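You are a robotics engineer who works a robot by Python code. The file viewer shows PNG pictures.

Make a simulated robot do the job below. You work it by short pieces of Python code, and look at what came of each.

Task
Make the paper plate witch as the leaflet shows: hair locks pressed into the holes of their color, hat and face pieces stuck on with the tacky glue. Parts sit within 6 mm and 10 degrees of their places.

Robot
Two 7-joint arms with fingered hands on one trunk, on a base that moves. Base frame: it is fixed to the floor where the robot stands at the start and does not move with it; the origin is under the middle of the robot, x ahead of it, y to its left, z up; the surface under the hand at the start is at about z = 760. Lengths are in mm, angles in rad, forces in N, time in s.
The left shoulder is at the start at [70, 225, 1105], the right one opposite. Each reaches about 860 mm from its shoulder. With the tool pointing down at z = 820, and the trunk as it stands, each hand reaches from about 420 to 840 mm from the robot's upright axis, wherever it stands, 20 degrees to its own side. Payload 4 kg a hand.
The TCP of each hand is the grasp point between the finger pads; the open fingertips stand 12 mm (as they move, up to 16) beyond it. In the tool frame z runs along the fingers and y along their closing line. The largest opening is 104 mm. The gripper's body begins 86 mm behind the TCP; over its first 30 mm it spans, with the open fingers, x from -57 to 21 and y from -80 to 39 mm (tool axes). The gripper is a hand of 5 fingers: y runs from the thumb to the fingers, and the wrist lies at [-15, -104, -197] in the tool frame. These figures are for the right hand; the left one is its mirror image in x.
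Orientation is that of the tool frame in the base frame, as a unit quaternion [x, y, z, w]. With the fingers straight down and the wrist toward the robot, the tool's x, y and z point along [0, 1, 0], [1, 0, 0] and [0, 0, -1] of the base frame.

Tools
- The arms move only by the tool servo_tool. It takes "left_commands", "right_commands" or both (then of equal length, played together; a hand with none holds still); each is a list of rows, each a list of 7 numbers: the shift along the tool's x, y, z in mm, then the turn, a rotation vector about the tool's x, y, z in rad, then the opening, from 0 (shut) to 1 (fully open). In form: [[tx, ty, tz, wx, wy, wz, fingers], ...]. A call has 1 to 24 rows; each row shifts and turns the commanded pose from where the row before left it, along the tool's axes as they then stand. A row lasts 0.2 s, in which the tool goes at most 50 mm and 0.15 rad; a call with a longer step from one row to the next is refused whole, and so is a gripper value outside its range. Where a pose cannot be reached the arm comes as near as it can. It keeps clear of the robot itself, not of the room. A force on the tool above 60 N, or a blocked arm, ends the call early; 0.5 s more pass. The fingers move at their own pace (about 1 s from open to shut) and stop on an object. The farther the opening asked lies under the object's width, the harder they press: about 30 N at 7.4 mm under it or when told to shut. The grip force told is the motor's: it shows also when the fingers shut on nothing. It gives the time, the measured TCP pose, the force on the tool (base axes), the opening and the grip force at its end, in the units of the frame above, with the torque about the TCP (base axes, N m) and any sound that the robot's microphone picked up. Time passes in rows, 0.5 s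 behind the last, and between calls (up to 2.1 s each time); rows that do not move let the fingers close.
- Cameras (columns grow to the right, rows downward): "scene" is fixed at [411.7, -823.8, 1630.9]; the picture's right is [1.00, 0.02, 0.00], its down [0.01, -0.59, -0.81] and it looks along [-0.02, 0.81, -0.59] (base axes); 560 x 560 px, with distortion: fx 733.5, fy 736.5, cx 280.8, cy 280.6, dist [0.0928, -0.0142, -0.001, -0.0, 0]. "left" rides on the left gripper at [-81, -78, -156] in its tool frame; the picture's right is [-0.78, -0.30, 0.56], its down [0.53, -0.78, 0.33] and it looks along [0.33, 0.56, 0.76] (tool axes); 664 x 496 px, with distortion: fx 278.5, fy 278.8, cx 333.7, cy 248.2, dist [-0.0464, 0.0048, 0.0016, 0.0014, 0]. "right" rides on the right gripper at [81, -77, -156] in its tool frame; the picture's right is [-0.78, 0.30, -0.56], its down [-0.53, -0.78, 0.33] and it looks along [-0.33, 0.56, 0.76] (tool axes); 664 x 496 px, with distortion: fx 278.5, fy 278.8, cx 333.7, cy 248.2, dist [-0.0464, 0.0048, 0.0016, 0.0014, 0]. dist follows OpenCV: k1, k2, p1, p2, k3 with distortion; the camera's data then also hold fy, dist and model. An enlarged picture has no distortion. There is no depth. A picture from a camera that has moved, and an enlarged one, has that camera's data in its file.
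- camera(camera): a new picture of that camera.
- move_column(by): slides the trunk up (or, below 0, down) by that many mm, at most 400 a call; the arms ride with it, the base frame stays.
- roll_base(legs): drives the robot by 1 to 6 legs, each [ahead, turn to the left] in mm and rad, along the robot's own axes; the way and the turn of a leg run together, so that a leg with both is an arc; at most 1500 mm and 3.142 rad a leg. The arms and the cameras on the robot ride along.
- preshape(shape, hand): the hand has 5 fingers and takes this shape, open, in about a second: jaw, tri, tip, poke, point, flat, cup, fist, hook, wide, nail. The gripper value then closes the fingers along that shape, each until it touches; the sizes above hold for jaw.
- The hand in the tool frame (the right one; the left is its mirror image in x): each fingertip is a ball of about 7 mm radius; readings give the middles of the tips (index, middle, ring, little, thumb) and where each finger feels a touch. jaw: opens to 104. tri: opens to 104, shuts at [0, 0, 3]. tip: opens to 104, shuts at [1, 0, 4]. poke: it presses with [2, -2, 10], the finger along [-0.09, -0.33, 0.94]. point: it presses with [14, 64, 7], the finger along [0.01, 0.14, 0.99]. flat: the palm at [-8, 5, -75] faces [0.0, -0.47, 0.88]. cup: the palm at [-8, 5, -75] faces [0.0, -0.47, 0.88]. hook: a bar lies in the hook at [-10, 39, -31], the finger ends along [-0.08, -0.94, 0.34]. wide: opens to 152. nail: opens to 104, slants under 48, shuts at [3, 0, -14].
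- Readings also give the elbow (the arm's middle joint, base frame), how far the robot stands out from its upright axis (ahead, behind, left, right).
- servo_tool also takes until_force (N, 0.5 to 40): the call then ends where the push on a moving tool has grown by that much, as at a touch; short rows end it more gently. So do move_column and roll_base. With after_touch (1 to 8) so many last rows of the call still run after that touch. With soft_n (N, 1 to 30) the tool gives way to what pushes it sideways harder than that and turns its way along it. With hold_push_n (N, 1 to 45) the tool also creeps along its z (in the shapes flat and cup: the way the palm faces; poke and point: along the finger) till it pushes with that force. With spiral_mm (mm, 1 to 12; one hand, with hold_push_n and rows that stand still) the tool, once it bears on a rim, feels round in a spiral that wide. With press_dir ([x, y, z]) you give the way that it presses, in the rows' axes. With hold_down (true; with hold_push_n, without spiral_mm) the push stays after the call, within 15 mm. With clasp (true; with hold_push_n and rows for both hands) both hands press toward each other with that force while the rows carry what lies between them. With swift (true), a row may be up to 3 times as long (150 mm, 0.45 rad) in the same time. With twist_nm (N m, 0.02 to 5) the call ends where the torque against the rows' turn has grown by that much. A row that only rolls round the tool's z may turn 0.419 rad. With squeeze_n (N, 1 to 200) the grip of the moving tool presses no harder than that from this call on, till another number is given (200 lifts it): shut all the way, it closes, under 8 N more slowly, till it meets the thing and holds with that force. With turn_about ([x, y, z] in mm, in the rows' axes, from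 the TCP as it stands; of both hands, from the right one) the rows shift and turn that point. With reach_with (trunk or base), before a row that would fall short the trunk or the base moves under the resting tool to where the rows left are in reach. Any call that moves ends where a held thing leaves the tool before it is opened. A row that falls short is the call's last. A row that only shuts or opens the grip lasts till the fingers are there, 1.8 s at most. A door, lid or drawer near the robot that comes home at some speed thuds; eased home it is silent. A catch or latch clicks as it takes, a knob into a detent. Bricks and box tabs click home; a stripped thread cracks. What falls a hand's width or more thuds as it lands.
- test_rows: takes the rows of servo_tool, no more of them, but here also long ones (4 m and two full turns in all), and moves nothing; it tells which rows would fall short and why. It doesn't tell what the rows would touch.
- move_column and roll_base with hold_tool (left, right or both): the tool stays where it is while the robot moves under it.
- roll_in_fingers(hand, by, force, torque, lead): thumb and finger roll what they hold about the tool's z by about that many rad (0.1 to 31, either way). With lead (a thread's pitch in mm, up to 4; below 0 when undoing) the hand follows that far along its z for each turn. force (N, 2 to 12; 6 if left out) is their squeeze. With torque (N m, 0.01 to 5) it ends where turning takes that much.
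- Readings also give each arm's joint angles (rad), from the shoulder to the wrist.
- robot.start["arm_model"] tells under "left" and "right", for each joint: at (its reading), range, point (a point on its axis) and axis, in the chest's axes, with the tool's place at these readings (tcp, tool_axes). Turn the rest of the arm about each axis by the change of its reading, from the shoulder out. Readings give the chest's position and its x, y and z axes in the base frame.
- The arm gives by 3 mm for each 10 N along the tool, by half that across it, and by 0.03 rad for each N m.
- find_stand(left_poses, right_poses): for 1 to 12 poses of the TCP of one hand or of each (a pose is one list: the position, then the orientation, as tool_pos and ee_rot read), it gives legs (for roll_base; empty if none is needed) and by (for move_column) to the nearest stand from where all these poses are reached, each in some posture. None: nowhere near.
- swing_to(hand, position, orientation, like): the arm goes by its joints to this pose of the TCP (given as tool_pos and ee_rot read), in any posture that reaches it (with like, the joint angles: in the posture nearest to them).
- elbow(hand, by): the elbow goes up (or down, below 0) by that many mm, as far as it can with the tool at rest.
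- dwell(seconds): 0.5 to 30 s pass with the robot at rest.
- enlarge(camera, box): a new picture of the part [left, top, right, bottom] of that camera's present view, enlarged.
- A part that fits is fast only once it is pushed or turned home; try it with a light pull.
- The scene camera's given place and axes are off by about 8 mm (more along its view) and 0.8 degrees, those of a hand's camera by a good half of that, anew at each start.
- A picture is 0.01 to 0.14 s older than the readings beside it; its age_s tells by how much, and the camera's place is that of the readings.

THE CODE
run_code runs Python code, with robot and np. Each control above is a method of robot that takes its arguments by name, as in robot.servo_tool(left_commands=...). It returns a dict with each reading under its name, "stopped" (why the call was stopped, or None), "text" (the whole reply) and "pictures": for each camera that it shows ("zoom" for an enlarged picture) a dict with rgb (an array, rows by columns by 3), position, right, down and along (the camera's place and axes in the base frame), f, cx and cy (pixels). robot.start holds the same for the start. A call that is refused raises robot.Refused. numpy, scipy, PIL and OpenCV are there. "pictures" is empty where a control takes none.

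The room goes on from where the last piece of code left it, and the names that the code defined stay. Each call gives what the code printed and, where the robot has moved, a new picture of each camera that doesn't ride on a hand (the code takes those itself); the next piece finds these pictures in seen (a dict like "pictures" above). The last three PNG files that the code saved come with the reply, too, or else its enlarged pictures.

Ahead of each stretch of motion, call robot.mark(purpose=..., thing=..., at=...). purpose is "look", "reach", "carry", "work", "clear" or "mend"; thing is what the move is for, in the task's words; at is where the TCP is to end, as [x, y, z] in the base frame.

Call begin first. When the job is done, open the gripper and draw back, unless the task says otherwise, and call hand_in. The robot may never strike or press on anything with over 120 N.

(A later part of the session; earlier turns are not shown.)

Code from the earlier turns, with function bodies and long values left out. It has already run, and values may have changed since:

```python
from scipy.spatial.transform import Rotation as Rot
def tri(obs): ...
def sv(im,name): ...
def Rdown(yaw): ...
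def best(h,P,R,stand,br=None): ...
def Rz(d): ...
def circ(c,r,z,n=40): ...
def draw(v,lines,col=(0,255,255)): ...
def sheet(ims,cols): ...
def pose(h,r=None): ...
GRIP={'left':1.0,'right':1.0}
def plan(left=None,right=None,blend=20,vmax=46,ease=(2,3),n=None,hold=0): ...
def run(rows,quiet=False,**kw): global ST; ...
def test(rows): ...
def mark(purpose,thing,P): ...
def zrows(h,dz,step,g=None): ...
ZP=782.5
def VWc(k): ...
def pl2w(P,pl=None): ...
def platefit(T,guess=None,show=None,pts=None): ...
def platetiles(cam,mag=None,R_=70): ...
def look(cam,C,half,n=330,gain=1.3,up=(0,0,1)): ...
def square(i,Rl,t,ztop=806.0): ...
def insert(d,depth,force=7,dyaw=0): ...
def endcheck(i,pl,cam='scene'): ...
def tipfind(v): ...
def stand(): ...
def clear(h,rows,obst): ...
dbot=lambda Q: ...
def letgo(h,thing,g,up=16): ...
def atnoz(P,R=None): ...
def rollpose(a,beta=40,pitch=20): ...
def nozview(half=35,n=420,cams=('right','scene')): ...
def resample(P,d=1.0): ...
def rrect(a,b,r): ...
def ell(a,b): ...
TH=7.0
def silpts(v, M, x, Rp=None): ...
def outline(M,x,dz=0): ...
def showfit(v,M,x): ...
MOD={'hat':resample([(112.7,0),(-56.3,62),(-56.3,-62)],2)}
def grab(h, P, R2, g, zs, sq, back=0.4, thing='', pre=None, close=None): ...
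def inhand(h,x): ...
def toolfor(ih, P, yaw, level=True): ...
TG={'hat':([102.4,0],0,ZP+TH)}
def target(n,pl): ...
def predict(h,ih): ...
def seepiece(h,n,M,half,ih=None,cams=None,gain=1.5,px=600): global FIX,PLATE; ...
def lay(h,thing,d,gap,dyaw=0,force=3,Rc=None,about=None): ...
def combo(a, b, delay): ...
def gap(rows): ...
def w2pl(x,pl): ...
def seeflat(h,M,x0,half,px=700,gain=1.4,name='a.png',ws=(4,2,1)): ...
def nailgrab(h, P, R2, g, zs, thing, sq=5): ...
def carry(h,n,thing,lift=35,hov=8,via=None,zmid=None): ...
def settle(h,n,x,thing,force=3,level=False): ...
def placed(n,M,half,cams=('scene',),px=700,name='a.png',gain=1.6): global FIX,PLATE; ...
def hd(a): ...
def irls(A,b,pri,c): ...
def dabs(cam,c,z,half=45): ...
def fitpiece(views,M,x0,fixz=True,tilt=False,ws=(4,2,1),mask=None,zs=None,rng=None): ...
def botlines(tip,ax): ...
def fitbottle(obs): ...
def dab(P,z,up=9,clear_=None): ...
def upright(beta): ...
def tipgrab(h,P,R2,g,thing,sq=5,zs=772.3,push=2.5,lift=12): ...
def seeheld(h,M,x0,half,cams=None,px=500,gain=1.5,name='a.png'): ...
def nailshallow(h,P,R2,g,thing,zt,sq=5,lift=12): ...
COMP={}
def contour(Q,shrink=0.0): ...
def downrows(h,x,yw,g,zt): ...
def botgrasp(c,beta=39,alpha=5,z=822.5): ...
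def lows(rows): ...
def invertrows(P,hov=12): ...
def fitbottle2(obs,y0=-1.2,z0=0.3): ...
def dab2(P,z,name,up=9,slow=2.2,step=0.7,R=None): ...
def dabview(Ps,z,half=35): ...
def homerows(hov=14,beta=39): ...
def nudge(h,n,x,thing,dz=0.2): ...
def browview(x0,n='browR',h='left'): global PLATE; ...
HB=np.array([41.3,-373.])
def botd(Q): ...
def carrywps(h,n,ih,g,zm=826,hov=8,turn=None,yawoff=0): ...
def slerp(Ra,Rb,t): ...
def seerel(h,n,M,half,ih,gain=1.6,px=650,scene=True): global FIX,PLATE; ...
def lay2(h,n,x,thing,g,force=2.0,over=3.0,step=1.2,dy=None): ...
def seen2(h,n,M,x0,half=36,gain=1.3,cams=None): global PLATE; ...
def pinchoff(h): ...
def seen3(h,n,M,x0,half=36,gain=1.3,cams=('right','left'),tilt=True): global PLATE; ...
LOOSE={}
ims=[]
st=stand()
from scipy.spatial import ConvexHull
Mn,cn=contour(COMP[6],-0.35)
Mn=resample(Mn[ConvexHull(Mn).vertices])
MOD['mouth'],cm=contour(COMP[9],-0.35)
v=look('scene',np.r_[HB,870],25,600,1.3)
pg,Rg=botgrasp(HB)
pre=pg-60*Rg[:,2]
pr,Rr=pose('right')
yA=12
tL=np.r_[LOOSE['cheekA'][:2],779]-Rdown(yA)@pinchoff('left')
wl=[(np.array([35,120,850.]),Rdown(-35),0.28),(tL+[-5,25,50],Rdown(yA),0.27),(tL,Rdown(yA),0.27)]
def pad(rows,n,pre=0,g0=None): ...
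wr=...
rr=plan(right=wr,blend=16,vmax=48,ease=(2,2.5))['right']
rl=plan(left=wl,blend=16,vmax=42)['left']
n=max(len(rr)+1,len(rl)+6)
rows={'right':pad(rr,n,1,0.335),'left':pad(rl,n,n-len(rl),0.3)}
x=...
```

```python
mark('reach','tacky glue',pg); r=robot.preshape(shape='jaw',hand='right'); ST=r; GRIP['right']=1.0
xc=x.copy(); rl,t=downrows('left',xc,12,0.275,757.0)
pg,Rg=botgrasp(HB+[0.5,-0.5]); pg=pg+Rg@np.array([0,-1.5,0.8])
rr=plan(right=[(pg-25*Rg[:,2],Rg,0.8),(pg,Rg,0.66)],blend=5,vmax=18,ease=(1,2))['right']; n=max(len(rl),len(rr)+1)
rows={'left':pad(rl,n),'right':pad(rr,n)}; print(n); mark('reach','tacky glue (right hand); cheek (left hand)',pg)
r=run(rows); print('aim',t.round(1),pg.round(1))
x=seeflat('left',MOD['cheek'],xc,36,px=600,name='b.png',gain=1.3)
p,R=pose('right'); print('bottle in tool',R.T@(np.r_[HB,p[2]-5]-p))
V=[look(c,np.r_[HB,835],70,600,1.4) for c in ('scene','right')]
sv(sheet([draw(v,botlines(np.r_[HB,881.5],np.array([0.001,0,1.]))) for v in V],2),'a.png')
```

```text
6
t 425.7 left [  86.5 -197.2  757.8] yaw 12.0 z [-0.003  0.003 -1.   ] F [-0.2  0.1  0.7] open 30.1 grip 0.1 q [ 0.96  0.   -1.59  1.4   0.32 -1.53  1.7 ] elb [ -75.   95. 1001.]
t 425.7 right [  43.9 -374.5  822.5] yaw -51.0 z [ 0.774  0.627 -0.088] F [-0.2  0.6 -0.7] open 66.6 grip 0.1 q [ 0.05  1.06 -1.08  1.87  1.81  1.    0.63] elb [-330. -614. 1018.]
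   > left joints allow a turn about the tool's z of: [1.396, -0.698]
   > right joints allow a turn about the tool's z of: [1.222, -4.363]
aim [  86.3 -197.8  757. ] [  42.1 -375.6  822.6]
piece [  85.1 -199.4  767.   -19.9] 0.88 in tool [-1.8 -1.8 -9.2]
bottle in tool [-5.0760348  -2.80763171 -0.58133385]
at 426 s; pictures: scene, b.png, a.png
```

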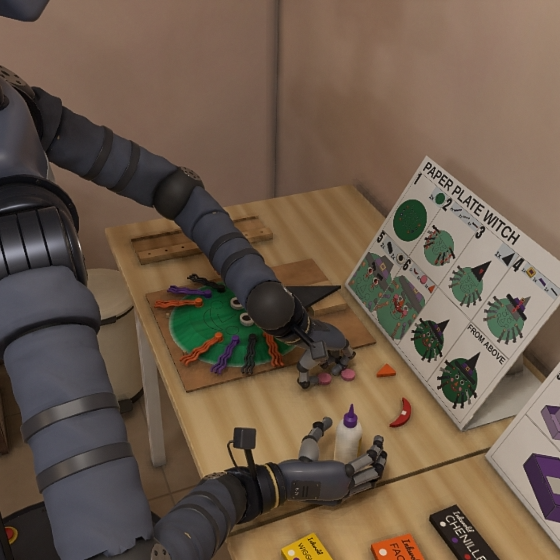

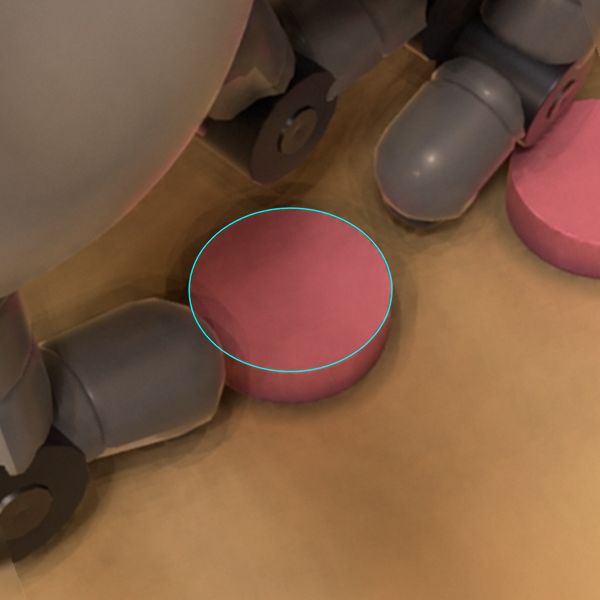

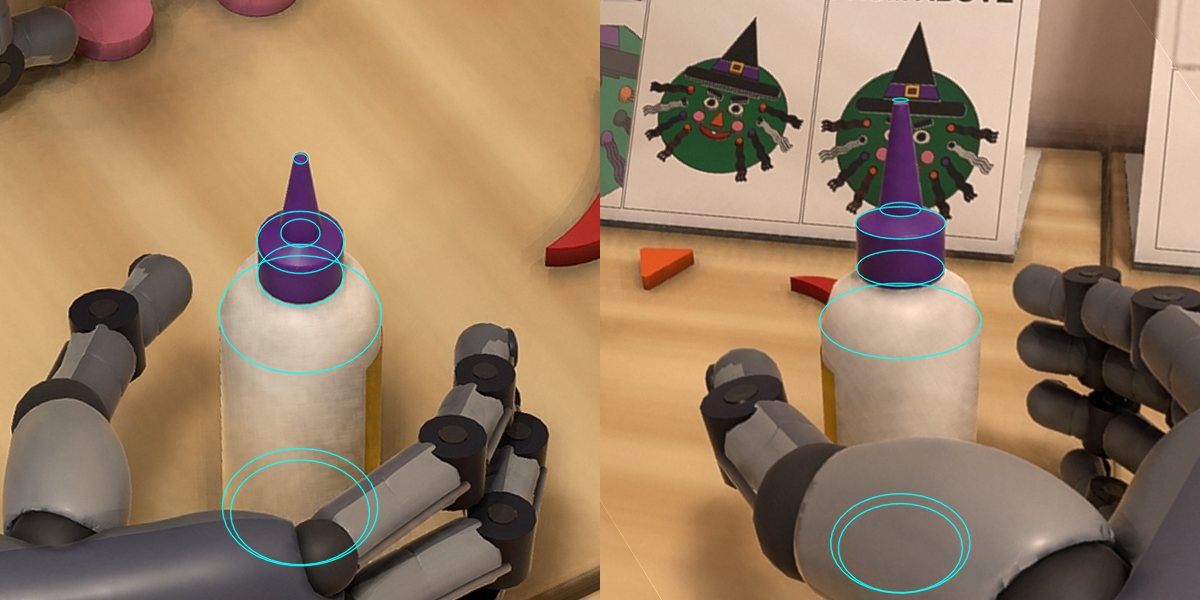

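```python
GC=0.135
r=run({'left':[[0,-0.8,0.5,0,0,0,GC],[0,0,0,0,0,0,GC]]},squeeze_n=5); print(r['left_fingertips'])
r=run({'right':[[0,0,0,0,0,0,0]]*2},squeeze_n=28); print(r['right_fingertips'])
x=seeflat('left',MOD['cheek'],x,36,px=600,name='b.png',gain=1.3); xc=x.copy()
tip0=np.r_[HB,881.5]; VB=[look(c,tip0-[0,0,10],30,600,1.4) for c in ('scene','right')]
sv(sheet([draw(v,botlines(tip0,np.array([0.001,0,1.]))[:3]) for v in VB],2),'a.png')
```

```text
t 427.2 left [  84.5 -197.4  758. ] yaw 12.0 z [ 0.  0. -1.] F [-0.1  0.6  2.9] open 19.2 grip 5.4 q [ 0.96  0.   -1.59  1.4   0.32 -1.53  1.7 ] elb [ -77.   98. 1003.]
   > left_touch: [[-2.2, 11.1, -9.7], -, -, -, [-2.6, -11.6, -8.6]]
   > left joints allow a turn about the tool's z of: [1.396, -0.698]
[[-2.9, 16.0, -13.8], [9.2, -4.0, -53.4], [25.1, -6.4, -60.8], [36.5, -8.3, -66.6], [-3.7, -17.8, -15.0]]
t 429.3 right [  43.6 -374.6  822.7] yaw -50.9 z [ 0.773  0.628 -0.089] F [ 0.3 -0.1 -0.1] open 28.9 grip 28.6 q [ 0.05  1.06 -1.08  1.87  1.81  1.    0.63] elb [-330. -614. 1018.]
   > left_mean force: [-0.1, -0.73, 2.49]
   > left_touch: [[-2.5, 12.9, -9.1], -, -, -, [-2.6, -12.1, -8.7]]
   > right_mean force: [-0.14, -0.14, 0.09]
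   > right_touch: [[6.1, 16.0, 2.0], [-10.3, 15.6, 3.2], [-27.6, 14.7, -0.2], -, [0.4, -20.9, 2.3]]
   > right joints allow a turn about the tool's z of: [1.222, -4.363]
[[5.9, 19.7, 3.6], [-11.3, 19.9, 3.6], [-28.2, 18.7, -0.1], [-43.1, 15.9, -11.5], [1.4, -25.1, 3.3]]
piece [  84.7 -202.   767.   -22. ] 0.77 in tool [-4.5 -0.7 -8.8]
at 429 s; pictures: scene, b.png, a.png
```

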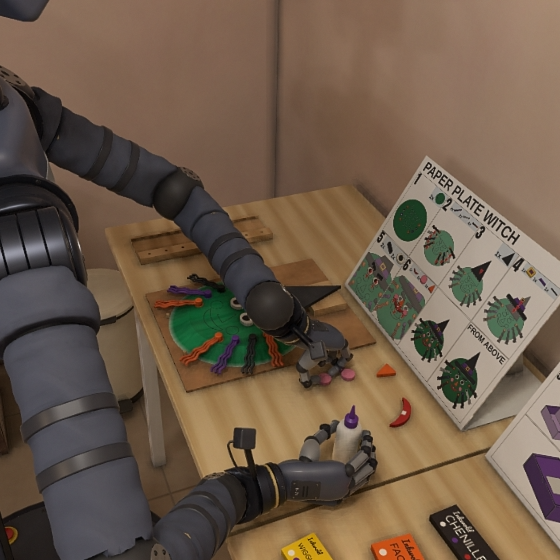

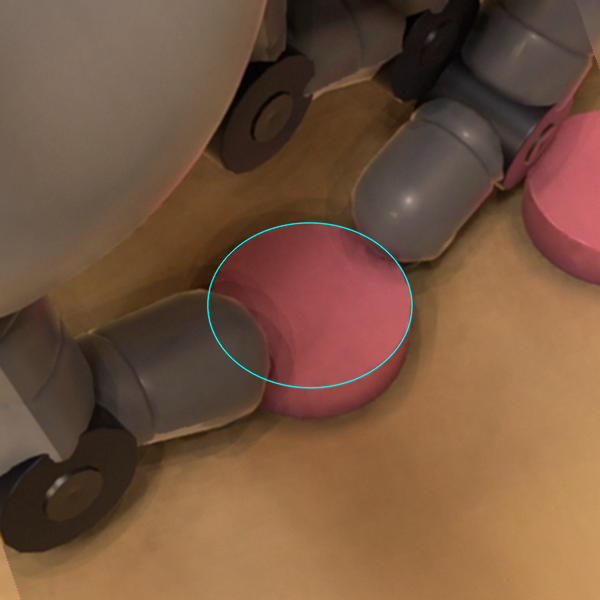

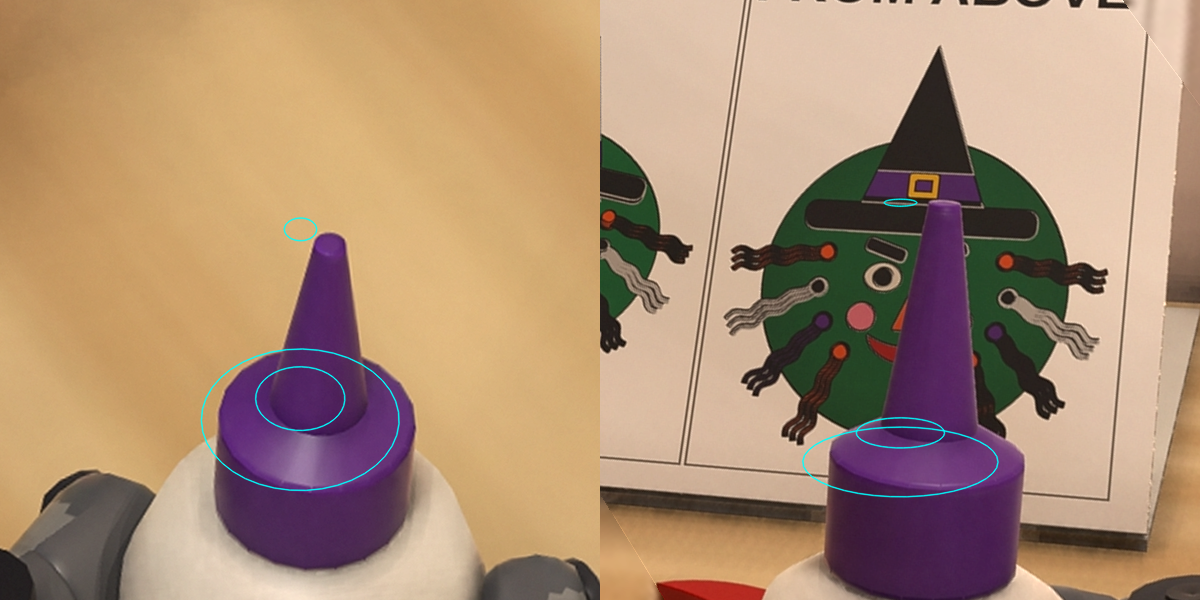

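```python
NOZ,NAX=fitbottle2([(VB[0],[329,243],0,0.3),(VB[1],[344,205],0,0.3),(VB[0],[316,424],27,0.4),(VB[1],[327,456],27,0.4)],z0=-0.5); print(NOZ,NAX)
NOZ=NOZ+[-1.2,-0.3,-1.5]
pl_,vs=platefit(platetiles('scene')); print(pl_,vs)
if vs>0.3: PLATE=pl_
Pd=[pl2w(q,PLATE) for q in [(-28,-41),(-57.8,-10),(-57.8,10),(-28,41),(-26.5,0)]]
IHL=(np.array([-3.6,-0.5,-9.0]),Rdown(12).T@Rz(12))
pl,Rl=pose('left'); LW_=np.array([15,205,803.])
rl=plan(left=[(pl+[0,0,9],Rl,GC),(pl+[-5,5,62],Rl,GC),(LW_+[0,-25,22],Rdown(18),GC),(LW_,Rdown(18),GC)],blend=16,vmax=42,ease=(3,3))['left']
rr=invertrows(Pd[0])['right']; n=max(len(rl),len(rr)); rows={'left':pad(rl,n),'right':pad(rr,n)}
print(len(rl),len(rr),gap(rows)); lows(rr[-8:]) if False else None; test(rows)
p,R=pose('left'); L_=[]
for r_ in rl: p=p+R@r_[:3]; R=R@Rot.from_rotvec(r_[3:6]).as_matrix(); L_.append(p)
print(np.round(L_).astype(int).tolist())
```

```text
[ 0.1  1.4 -1.2 -1.6  1.3  1.  -0.6  0.  -0.5  0.1  0.6]
[58.50919991  0.8764886  -7.54417411] [ 0.99176971  0.04175679 -0.12103392]
[0.44300504 0.50511788 1.80647364] 0.43
14 29 [ 95. 100. 129. 145. 166. 191. 218. 248. 279. 304. 328. 341. 339. 327.
 307. 287. 268. 249. 228. 207. 189. 173. 159. 148. 141. 123. 113. 113.
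 113.]
test: every row is in reach
left fingertips at the last pose, as now bent (base frame): [[287.0, 463.0, 813.0], [265.0, 460.0, 856.0], [252.0, 471.0, 863.0], [244.0, 478.0, 868.0], [261.0, 441.0, 814.0]]
right fingertips at the last pose, as now bent (base frame): [[316.0, 249.0, 837.0], [315.0, 255.0, 852.0], [315.0, 257.0, 870.0], [314.0, 251.0, 888.0], [358.0, 237.0, 846.0]]
[[84, -197, 770], [82, -195, 793], [77, -180, 820], [70, -139, 821], [63, -99, 821], [56, -59, 822], [49, -19, 822], [42, 22, 823], [35, 62, 823], [28, 102, 824], [22, 142, 825], [16, 177, 823], [15, 196, 811], [15, 205, 803]]
at 429 s; pictures: scene, 1455_zoom.png
```

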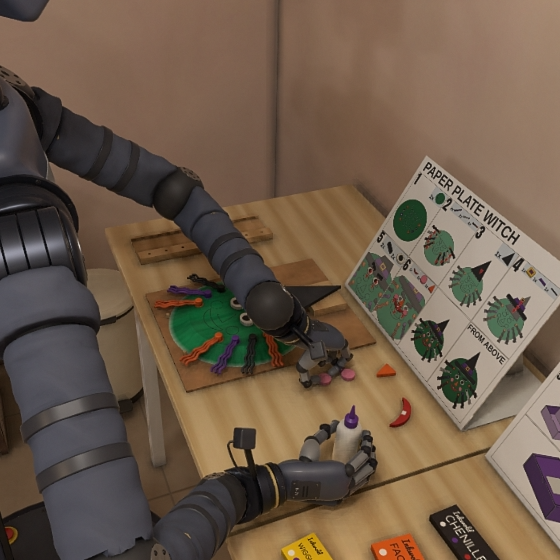

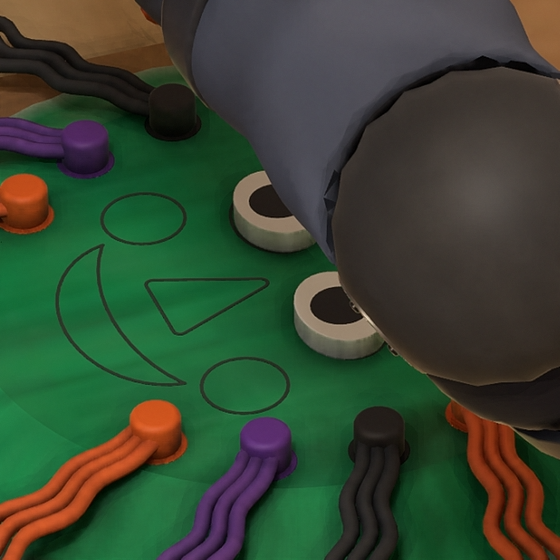

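```python
LW_=np.array([15,212,812.])
rl=plan(left=[(pl+[0,0,9],Rl,GC),(pl+[-5,5,62],Rl,GC),(LW_+[0,-25,13],Rdown(-22),GC),(LW_,Rdown(-25),GC)],blend=16,vmax=42,ease=(3,3))['left']
n=max(len(rl),len(rr)); rows={'left':pad(rl,n),'right':pad(rr,n)}; print(gap(rows)); test(rows)
mark('carry','tacky glue (right hand); cheek held ready (left hand)',atnoz(np.r_[Pd[0],ZP+12])); r=run(rows)
p,R=pose('right'); t=p+R@NOZ
Vn=[look('right',t-R@NAX*15,36,800,1.6),look('left',t-R@NAX*15,36,800,1.6)]
sv(sheet([draw(v,botlines(t,R@NAX)[:4]+[circ(Pd[0],4,ZP)]) for v in Vn],2),'a.png')
```

```text
[ 96. 101. 130. 149. 175. 206. 241. 279. 318. 356. 389. 411. 417. 408.
 388. 369. 350. 331. 309. 288. 268. 250. 234. 220. 208. 200. 195. 194.
 194.]
test: every row is in reach
left fingertips at the last pose, as now bent (base frame): [[286.0, 458.0, 822.0], [267.0, 471.0, 865.0], [266.0, 487.0, 872.0], [264.0, 498.0, 877.0], [252.0, 459.0, 823.0]]
right fingertips at the last pose, as now bent (base frame): [[316.0, 249.0, 837.0], [315.0, 255.0, 852.0], [315.0, 257.0, 870.0], [314.0, 251.0, 888.0], [358.0, 237.0, 846.0]]
t 435.8 left [ 13.7 211.1 809.8] yaw -24.6 z [ 0.008 -0.003 -1.   ] F [ 0.1 -0.5  1. ] open 17.9 grip 5.1 q [ 1.09  1.42 -1.71  2.07  0.75 -0.49  0.65] elb [-285.  439. 1158.]
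t 435.8 right [-14.4 -15.3 847.3] yaw 140.4 z [ 0.632  0.698 -0.338] F [-0.   0.2 -0.6] open 23.2 grip 27.9 q [ 1.12  0.58 -1.89  1.92 -0.1   0.02 -0.38] elb [ -92. -499. 1065.]
   > left_touch: [[-2.4, 11.6, -7.9], -, -, -, [-1.6, -12.3, -7.3]]
   > right_touch: [[5.2, 14.3, 2.0], [-10.7, 15.2, 4.1], [-27.4, 15.1, 0.3], -, [-1.0, -20.7, 1.8]]
   > left joints allow a turn about the tool's z of: [0.0, -2.443]
   > right joints allow a turn about the tool's z of: [2.618, -1.396]
at 436 s; pictures: scene, a.png
```

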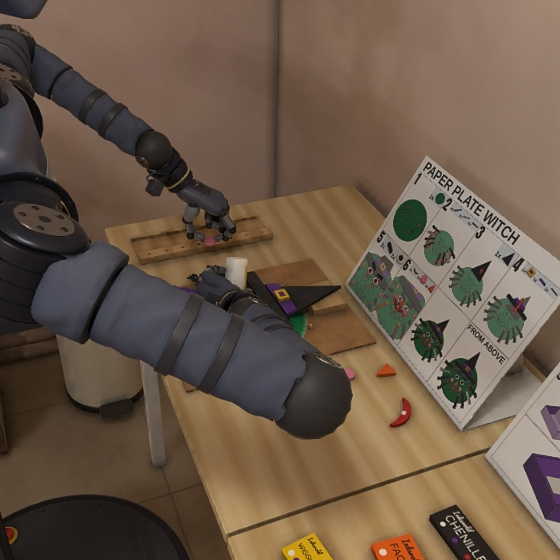

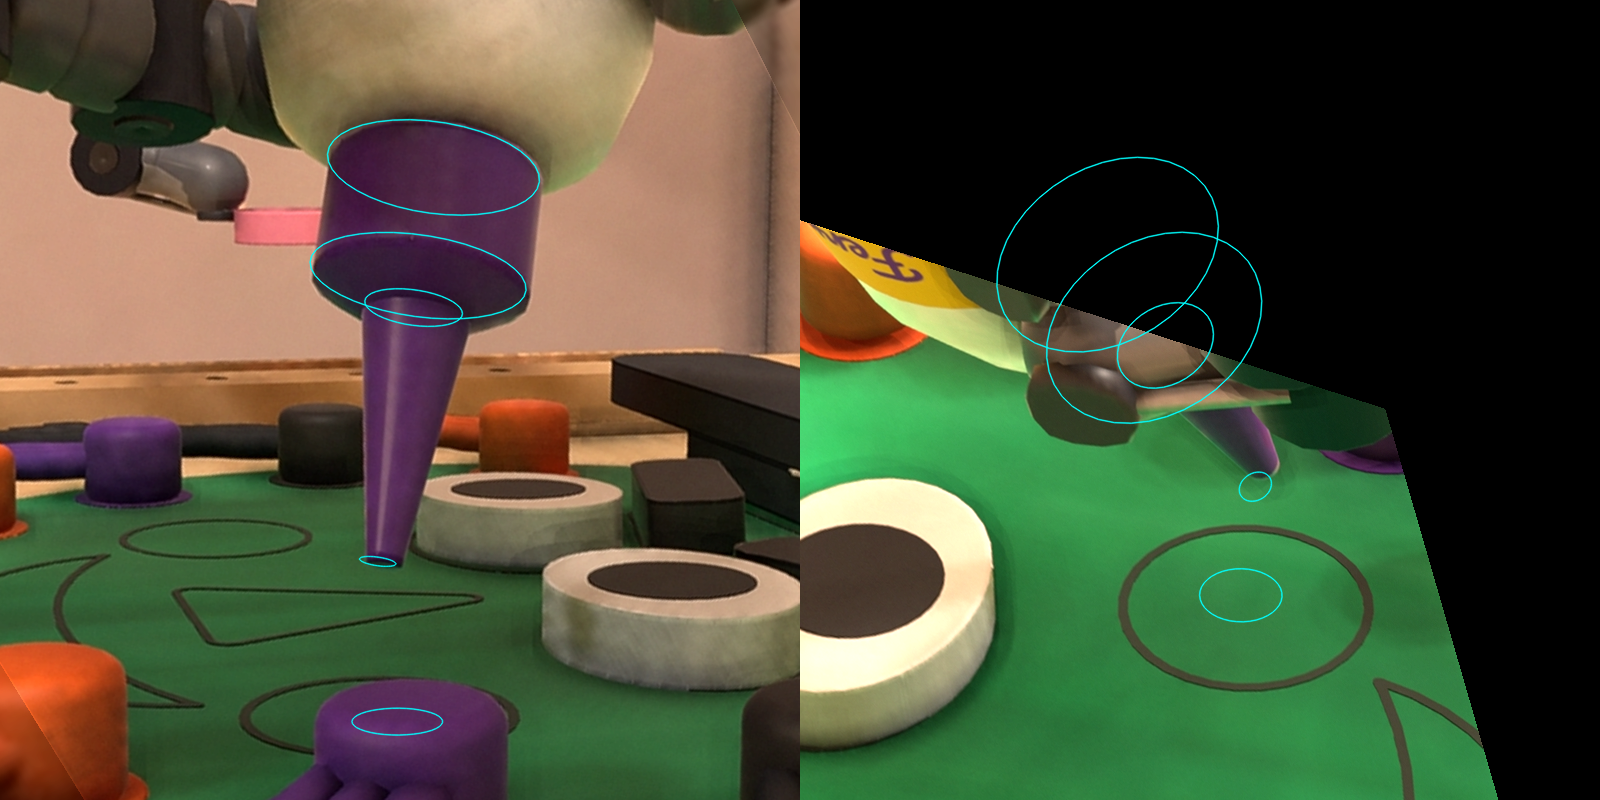

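```python
tipW,e=tri([(Vn[0],[385,562]),(Vn[1],[468,467])]); cW,e2=tri([(Vn[0],[380,715]),(Vn[1],[446,607])]); print(tipW,e,cW,e2,t,Pd[0])
rel=tipW-cW; p,R=pose('right'); NOZ=R.T@(np.r_[Pd[0],ZP]+rel-p); print('rel',rel,'NOZ',NOZ)
```

```text
[-28.0155454  -43.3954786  797.22913947] [np.float64(0.24610613789005936), np.float64(0.24610613789012514)] [-27.36747014 -39.62058584 782.60270195] [np.float64(0.0025729914305847273), np.float64(0.0025729914305659927)] [-27.81548744 -40.5364415  796.81643059] [-26.25060783 -41.35716863]
rel [-0.64807526 -3.77489277 14.62643753] NOZ [ 58.45489908  -3.0676044  -11.77626422]
at 436 s; pictures: none, as the robot has not moved
```

```python
ZN=0.4
r=dab2(Pd[0],ZP,'cheekR',slow=2.0)
v1=look('left',np.r_[pl2w([-40,-20],PLATE),ZP],50,600,1.4)
r=dab2(Pd[1],ZP,'mouthR',slow=1.8,up=9); im=dabview([Pd[1]],ZP,40)
v=look('left',np.r_[pl2w([-40,-10],PLATE),ZP],55,600,1.4); sv(np.hstack([im,draw(v1,[circ(P,4,ZP) for P in Pd]),draw(v,[circ(P,4,ZP) for P in Pd])]),'a.png')
```

```text
dab cheekR [-26.3 -41.4] t 438.3 tip now [-25.9 -43.9 792.1] ['a touch in row 7; it went on from row 13'] [ 9.5  6.   3.8  2.   1.3  0.6 -0.1 -0.8 -1.5 -2.2 -2.9 -3.6]
dab mouthR [-57.  -11.3] t 441.7 tip now [-57.6  -9.4 792.2] ['a touch in row 8; it went on from row 10'] [ 1.8  1.1  0.4 -0.3 -1.  -1.7 -2.4 -3.1 -3.8]
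at 442 s; pictures: scene, a.png
```

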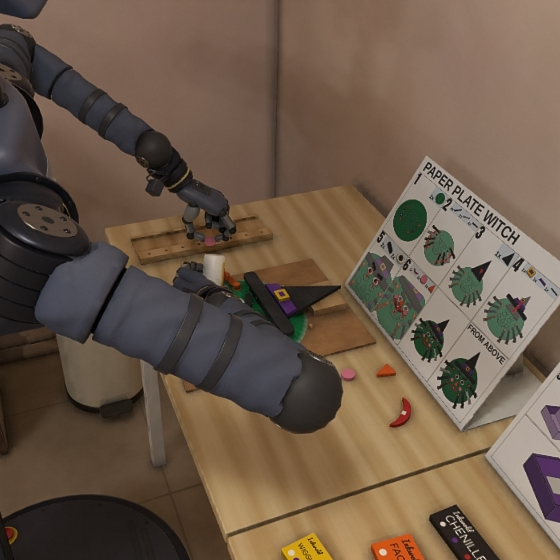

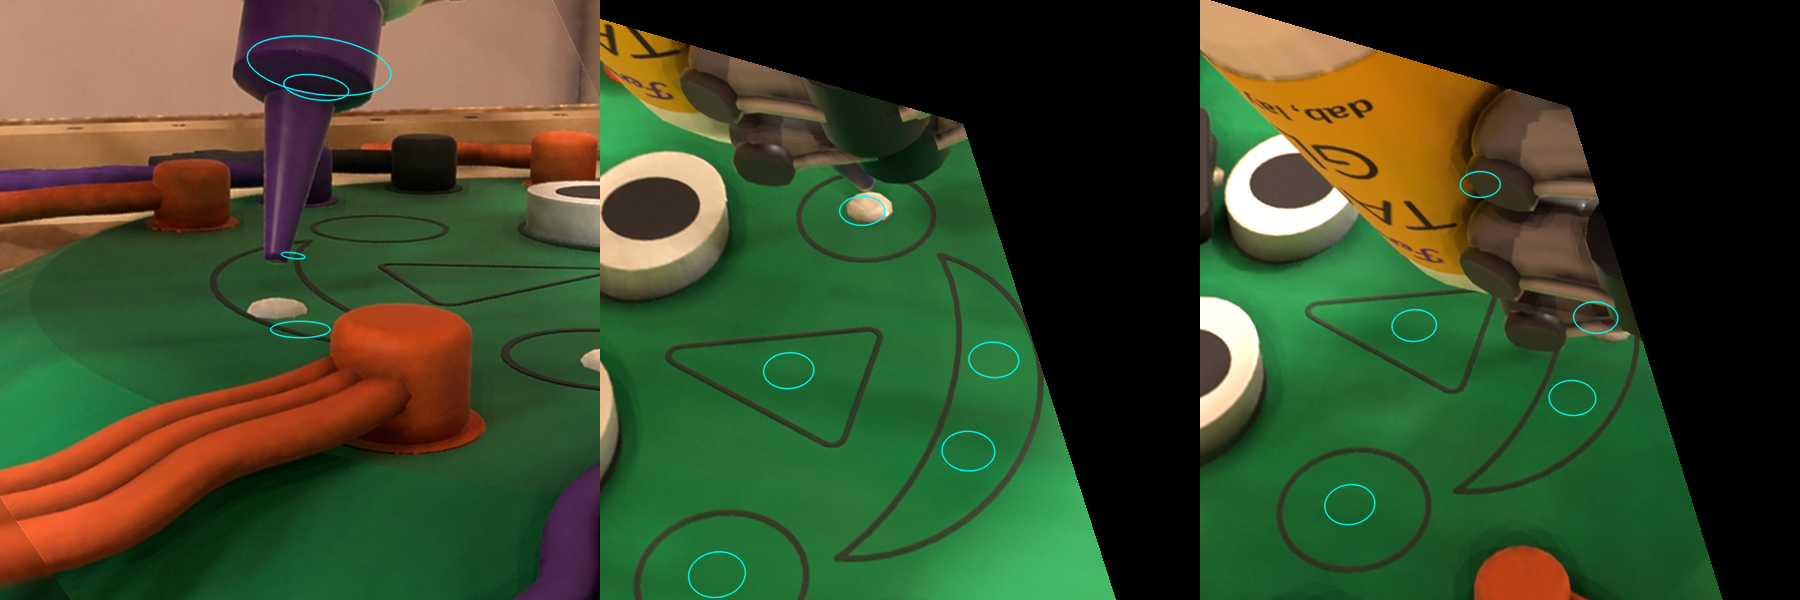

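```python
ZN=-0.8; ims=[]
for P,nm,c_ in [(Pd[2],'mouthL',[1.6,0]),(Pd[3],'cheekL',[1.0,0]),(Pd[4],'nose',[0.5,0])]:
    r=dab2(P+c_,ZP,nm,slow=2.4); ims.append(dabview([P],ZP,42))
sv(np.hstack(ims),'a.png'); print([l for l in r['text'].split('\n') if '_touch' in l])
```

```text
dab mouthL [-56.    8.7] t 444.7 tip now [-55.9   8.2 792.2] ['a touch in row 5; it went on from row 13'] [ 6.   3.8  2.4  1.7  1.   0.3 -0.4 -1.1 -1.8 -2.5 -3.2 -3.9]
dab cheekL [-27.8  40.6] t 447.9 tip now [-27.4  40.8 792.2] ['a touch in row 6; it went on from row 11'] [ 2.4  1.7  1.   0.3 -0.4 -1.1 -1.8 -2.5 -3.2 -3.9]
dab nose [-25.5  -0.3] t 450.9 tip now [-26.4  -0.9 792.4] ['a touch in row 6; it went on from row 12'] [ 3.8  2.4  1.7  1.   0.3 -0.4 -1.1 -1.8 -2.5 -3.2 -3.9]
['left_touch: [[-2.1, 11.3, -7.6], -, -, -, [-2.1, -11.9, -8.2]]', 'right_touch: [[5.9, 16.0, 1.8], [-11.5, 15.4, 3.9], [-26.3, 14.6, 0.6], -, [0.7, -20.7, 2.6]]']
at 451 s; pictures: scene, a.png
```

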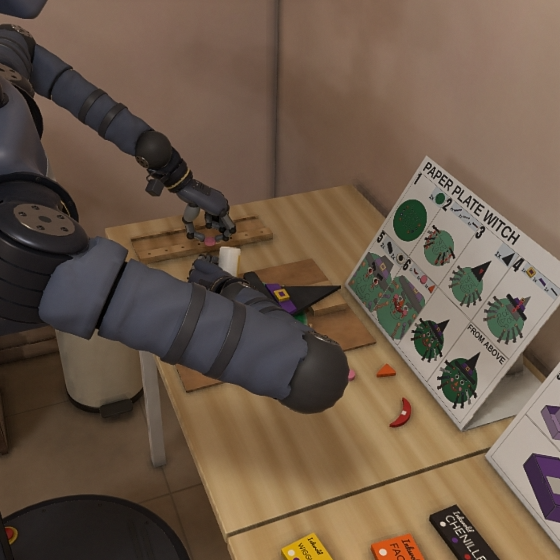

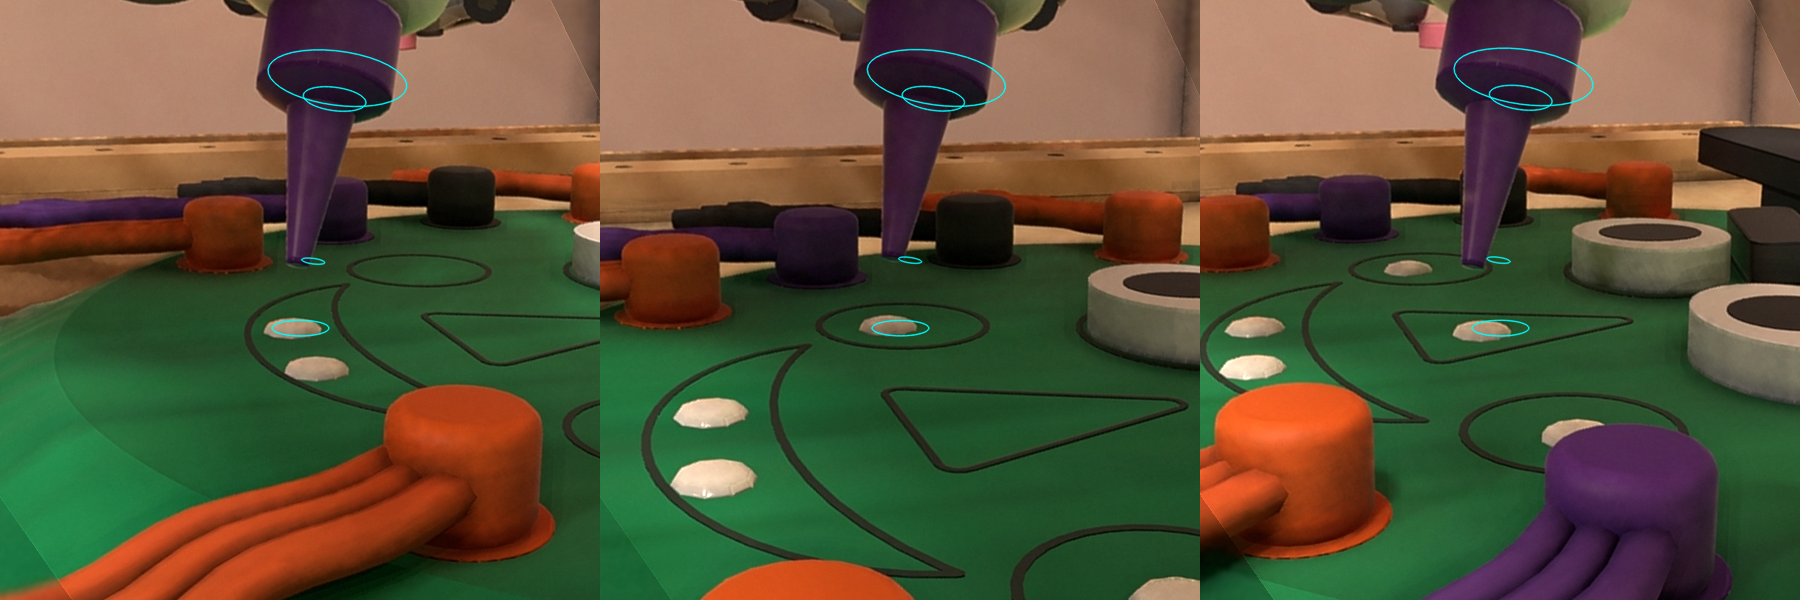

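```python
NOZ=np.array([57.5,0.5,-12.5]); NAX=np.array([0.978,0.03,-0.205]); NAX/=np.linalg.norm(NAX)
pl,Rl=pose('left'); P,yw=target('cheekR',PLATE); Rt=Rdown(-20); IHL=(np.array([-3.0,-0.4,-8.6]),Rt.T@Rz(0)); pt=P+[0,0,8]-Rt@IHL[0]
rl=plan(left=[(pl+[-5,-30,10],Rl,GC),(np.r_[pt[:2]+[0,10],818],Rt,GC),(pt,Rt,GC)],blend=14,vmax=36,ease=(2,3))['left']
rr=plan(right=homerows(),blend=20,hold=1)['right']; n=len(rr); rows={'right':rr,'left':pad(rl,n,n-len(rl)-1)}
print(len(rl),n,gap(rows)); test(rows)
if gap(rows).min()>90:
    mark('carry','cheek (left hand); tacky glue back to its place (right hand)',pt); r=run(rows)
    x=seen3('left','cheekR',MOD['cheek'],predict('left',IHL),36,1.3,cams=('left','scene'))
```

```text
10 28 [156. 164. 178. 196. 216. 239. 264. 291. 319. 343. 362. 381. 401. 422.
 442. 455. 464. 459. 440. 411. 384. 357. 331. 305. 285. 282. 279. 279.]
test: every row is in reach
left fingertips at the last pose, as now bent (base frame): [[349.0, 214.0, 803.0], [329.0, 225.0, 846.0], [327.0, 241.0, 853.0], [324.0, 252.0, 858.0], [315.0, 214.0, 804.0]]
right fingertips at the last pose, as now bent (base frame): [[549.0, -68.0, 842.0], [548.0, -72.0, 824.0], [545.0, -79.0, 810.0], [536.0, -90.0, 797.0], [509.0, -49.0, 835.0]]
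t 457.4 right [  47.3 -372.9  835. ] yaw -51.2 z [ 0.766  0.609 -0.205] F [ 0.3 -0.5 -1.3] open 23.5 grip 27.7 q [-0.1   1.06 -0.85  1.97  1.94  0.88  0.37] elb [-350. -613. 1017.]
t 457.4 left [-24.6 -40.9 787.4] yaw -20.2 z [-0.003 -0.003 -1.   ] F [-0.  -1.1 -0.2] open 17.9 grip 5.2 q [ 0.91  0.71 -1.65  2.2   0.23 -1.27  1.33] elb [-137.  317. 1029.]
   > left_touch: [[-1.3, 12.0, -7.8], -, -, -, [-2.7, -12.7, -8.5]]
   > right_touch: [[6.8, 15.8, 2.2], [-11.5, 15.4, 3.5], [-26.7, 14.8, -0.9], -, [-1.1, -21.0, 2.8]]
   > left joints allow a turn about the tool's z of: [1.047, -0.873]
   > right joints allow a turn about the tool's z of: [0.873, -4.363]
left plate seen at offset [-1.06 -1.46 -0.16 -1.17] vis 0.15
plate [0.3 0.3 1.8] 0.23 pred [-26.  -43.6 796.   -0.2   0.2  -0.2] fit [-25.5 -43.1 796.4  -1.2   0.3   0.3] 0.77 target [-26.2 -41.3 789.5] 1.8
at 457 s; pictures: scene, a.png
```

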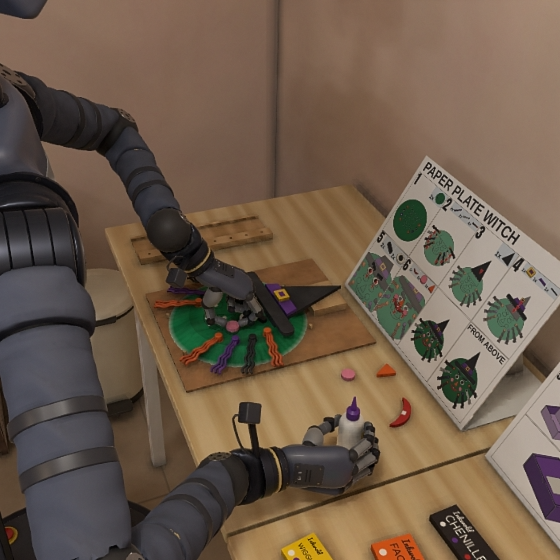

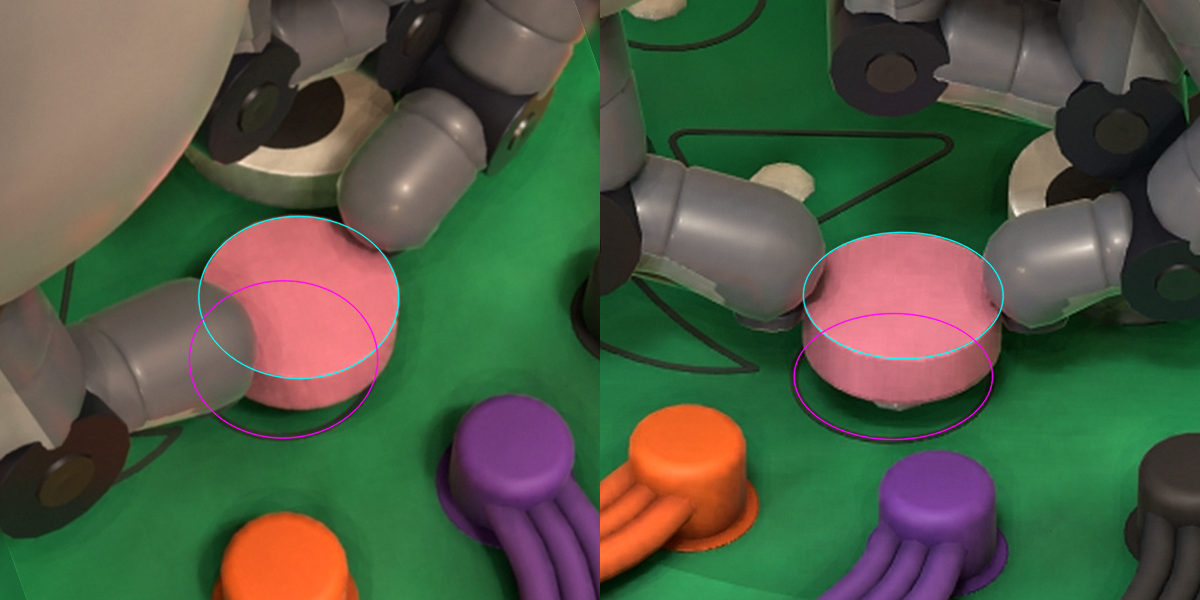

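```python
PLATE=np.array([0.35,0.35,1.8])
r=lay2('left','cheekR',x,'cheek',GC,force=1.6,step=1.0,over=3.5,dy=0)
P,yw=target('cheekR',PLATE); x=seen3('left','cheekR',MOD['cheek'],np.r_[P,yw,0,0],36,1.3,cams=('left','scene'))
p,R=pose('right'); t=p+R@NOZ
Vn=[look(c,t-R@NAX*20,32,600,1.5) for c in ('right','scene')]
sv(sheet([draw(v,botlines(t,R@NAX)) for v in Vn],2),'b.png'); print(t,R@NAX)
```

```text
STOPPED stopped in row 8 (left hand): the force on the tool changed by as much as was asked; the commanded pose now lies on the row's line, as far along as the tool got
t 459.6 left [-25.1 -38.1 779.4] yaw -20.2 z [-0.003 -0.003 -1.   ] F [ 0.4 -0.8 -0.2] open 17.9 grip 4.8 q [ 0.89  0.72 -1.66  2.19  0.21 -1.25  1.33] elb [-140.  317. 1026.]
   > left_touch: [[-1.8, 11.8, -8.7], -, -, -, [-2.1, -11.9, -8.3]]
   > right_touch: [[5.9, 15.1, 2.3], [-11.1, 14.9, 3.1], [-27.4, 15.0, 0.3], -, [-0.3, -21.5, 2.1]]
   > left joints allow a turn about the tool's z of: [1.047, -0.873]
   > stopped in row 8 (left hand): the force on the tool changed by as much as was asked; the commanded pose now lies on the row's line, as far along as the tool got
aim [-25.4 -39.2 780.5]
left plate seen at offset [-0.58 -0.12 -0.16 -1.34] vis 0.14
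plate [0.4 0.3 1.7] 0.18 pred [-26.3 -41.4 789.5   1.8   0.    0. ] fit [-25.9 -40.  789.8  12.    0.4   0.2] 0.78 target [-26.3 -41.4 789.5] 1.8
[  46.26821335 -372.45212836  894.03237058] [ 0.00138915 -0.0014405   0.999998  ]
at 460 s; pictures: scene, a.png, b.png
```

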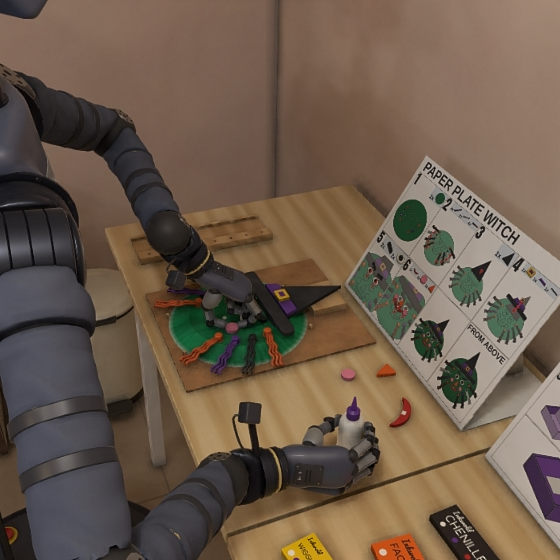

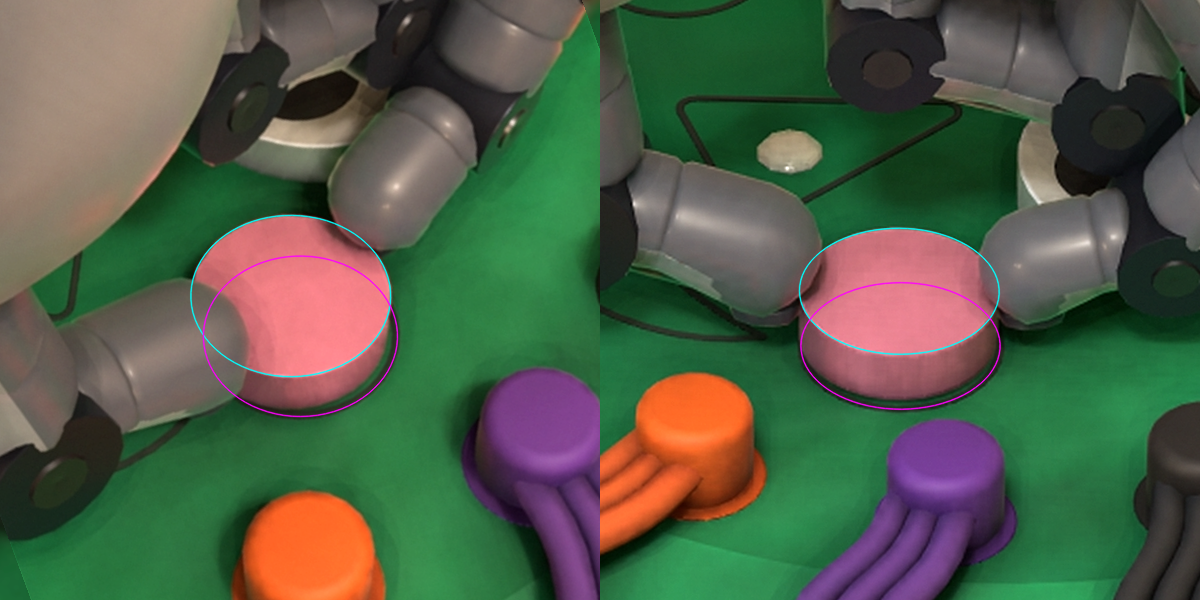

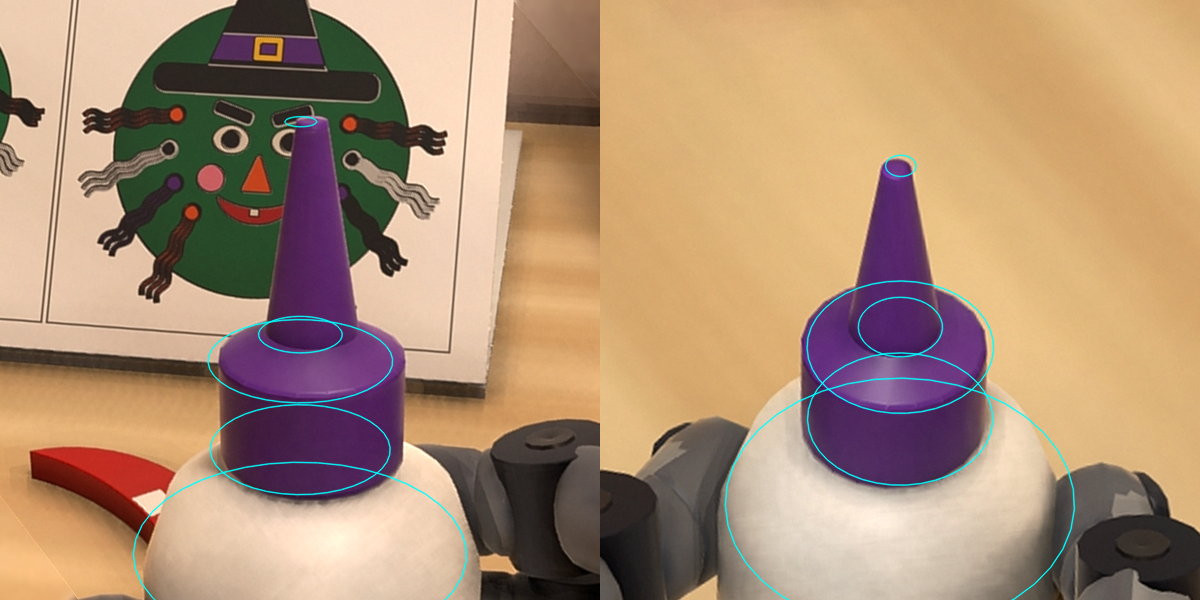

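```python
pl,Rl=pose('left'); pr,Rr=pose('right'); yB=-5; tL=np.r_[LOOSE['cheekB'][:2],777]-Rdown(yB)@pinchoff('left')
GRIP['left']=0.26
rl=plan(left=[(pl+[0,0,24],Rl,0.26),(pl+[20,-20,36],Rl,0.26),(tL+[-12,12,34],Rdown(yB),0.275),(tL,Rdown(yB),0.275)],blend=12,hold=1)['left']; n=len(rl)+1
e=pr+np.array([-2.0,-0.6,-9.5]); rr=plan(right=[(e,Rr,0)],blend=0,vmax=3)['right']
rows={'left':pad(rl,n,1,0.26),'right':pad(rr,n)}; print(n,len(rr),gap(rows)); test(rows)
mark('reach','cheek (left hand); tacky glue lowered to its place (right hand)',tL); r=run(rows)
p,R=pose('right'); mark('carry','tacky glue',p-[0,0,3]); r=run({'right':zrows('right',-7.2,0.8)},until_force=1.8)
p,R=pose('right'); print('tip',p+R@NOZ)
x=seeflat('left',MOD['cheek'],LOOSE['cheekB'],36,px=600,name='b.png',gain=1.3)
```

```text
10 5 [279. 275. 255. 233. 208. 177. 156. 137. 126. 126.]
test: every row is in reach
left fingertips at the last pose, as now bent (base frame): [[555.0, 130.0, 792.0], [533.0, 135.0, 835.0], [526.0, 149.0, 843.0], [521.0, 159.0, 848.0], [522.0, 120.0, 793.0]]
right fingertips at the last pose, as now bent (base frame): [[548.0, -69.0, 832.0], [546.0, -72.0, 814.0], [544.0, -80.0, 799.0], [534.0, -91.0, 787.0], [508.0, -50.0, 824.0]]
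t 461.9 left [ 128.4 -204.1  778.7] yaw -5.0 z [ 0.002  0.001 -1.   ] F [ 0.9  0.5 -0.2] open 28.1 grip 0.0 q [ 0.99  0.06 -1.5   1.36  0.36 -1.3   1.35] elb [ -69.  116. 1012.]
t 461.9 right [  45.1 -375.   826.7] yaw -51.2 z [ 0.766  0.609 -0.205] F [ 0.2  0.3 -1.1] open 23.5 grip 27.8 q [-0.1   1.04 -0.86  1.94  1.91  0.88  0.39] elb [-354. -610. 1015.]
   > right_touch: [[5.7, 14.2, 2.4], [-10.3, 14.4, 3.9], [-27.1, 15.1, -0.1], -, [0.6, -20.3, 2.2]]
   > left joints allow a turn about the tool's z of: [2.094, -0.873]
   > right joints allow a turn about the tool's z of: [0.873, -4.363]
STOPPED stopped in row 7 (right hand): the force on the tool changed by as much as was asked; the commanded pose now lies on the row's line, as far along as the tool got
t 463.7 right [  44.7 -374.2  821.3] yaw -51.0 z [ 0.765  0.611 -0.205] F [-1.1 -0.7  1.6] open 23.6 grip 28.0 q [-0.1   1.03 -0.86  1.93  1.9   0.87  0.4 ] elb [-350. -608. 1012.]
   > right_touch: [[6.2, 15.4, 1.8], [-11.1, 15.9, 4.1], [-26.6, 14.3, 0.1], -, [0.1, -21.2, 1.6]]
   > right joints allow a turn about the tool's z of: [0.873, -4.363]
   > stopped in row 7 (right hand): the force on the tool changed by as much as was asked; the commanded pose now lies on the row's line, as far along as the tool got
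tip [  43.52070722 -373.53664985  880.13010942]
piece [ 128.7 -205.8  767.    -1. ] 0.91 in tool [-1.9  0.5 11.7]
at 464 s; pictures: scene, b.png
```

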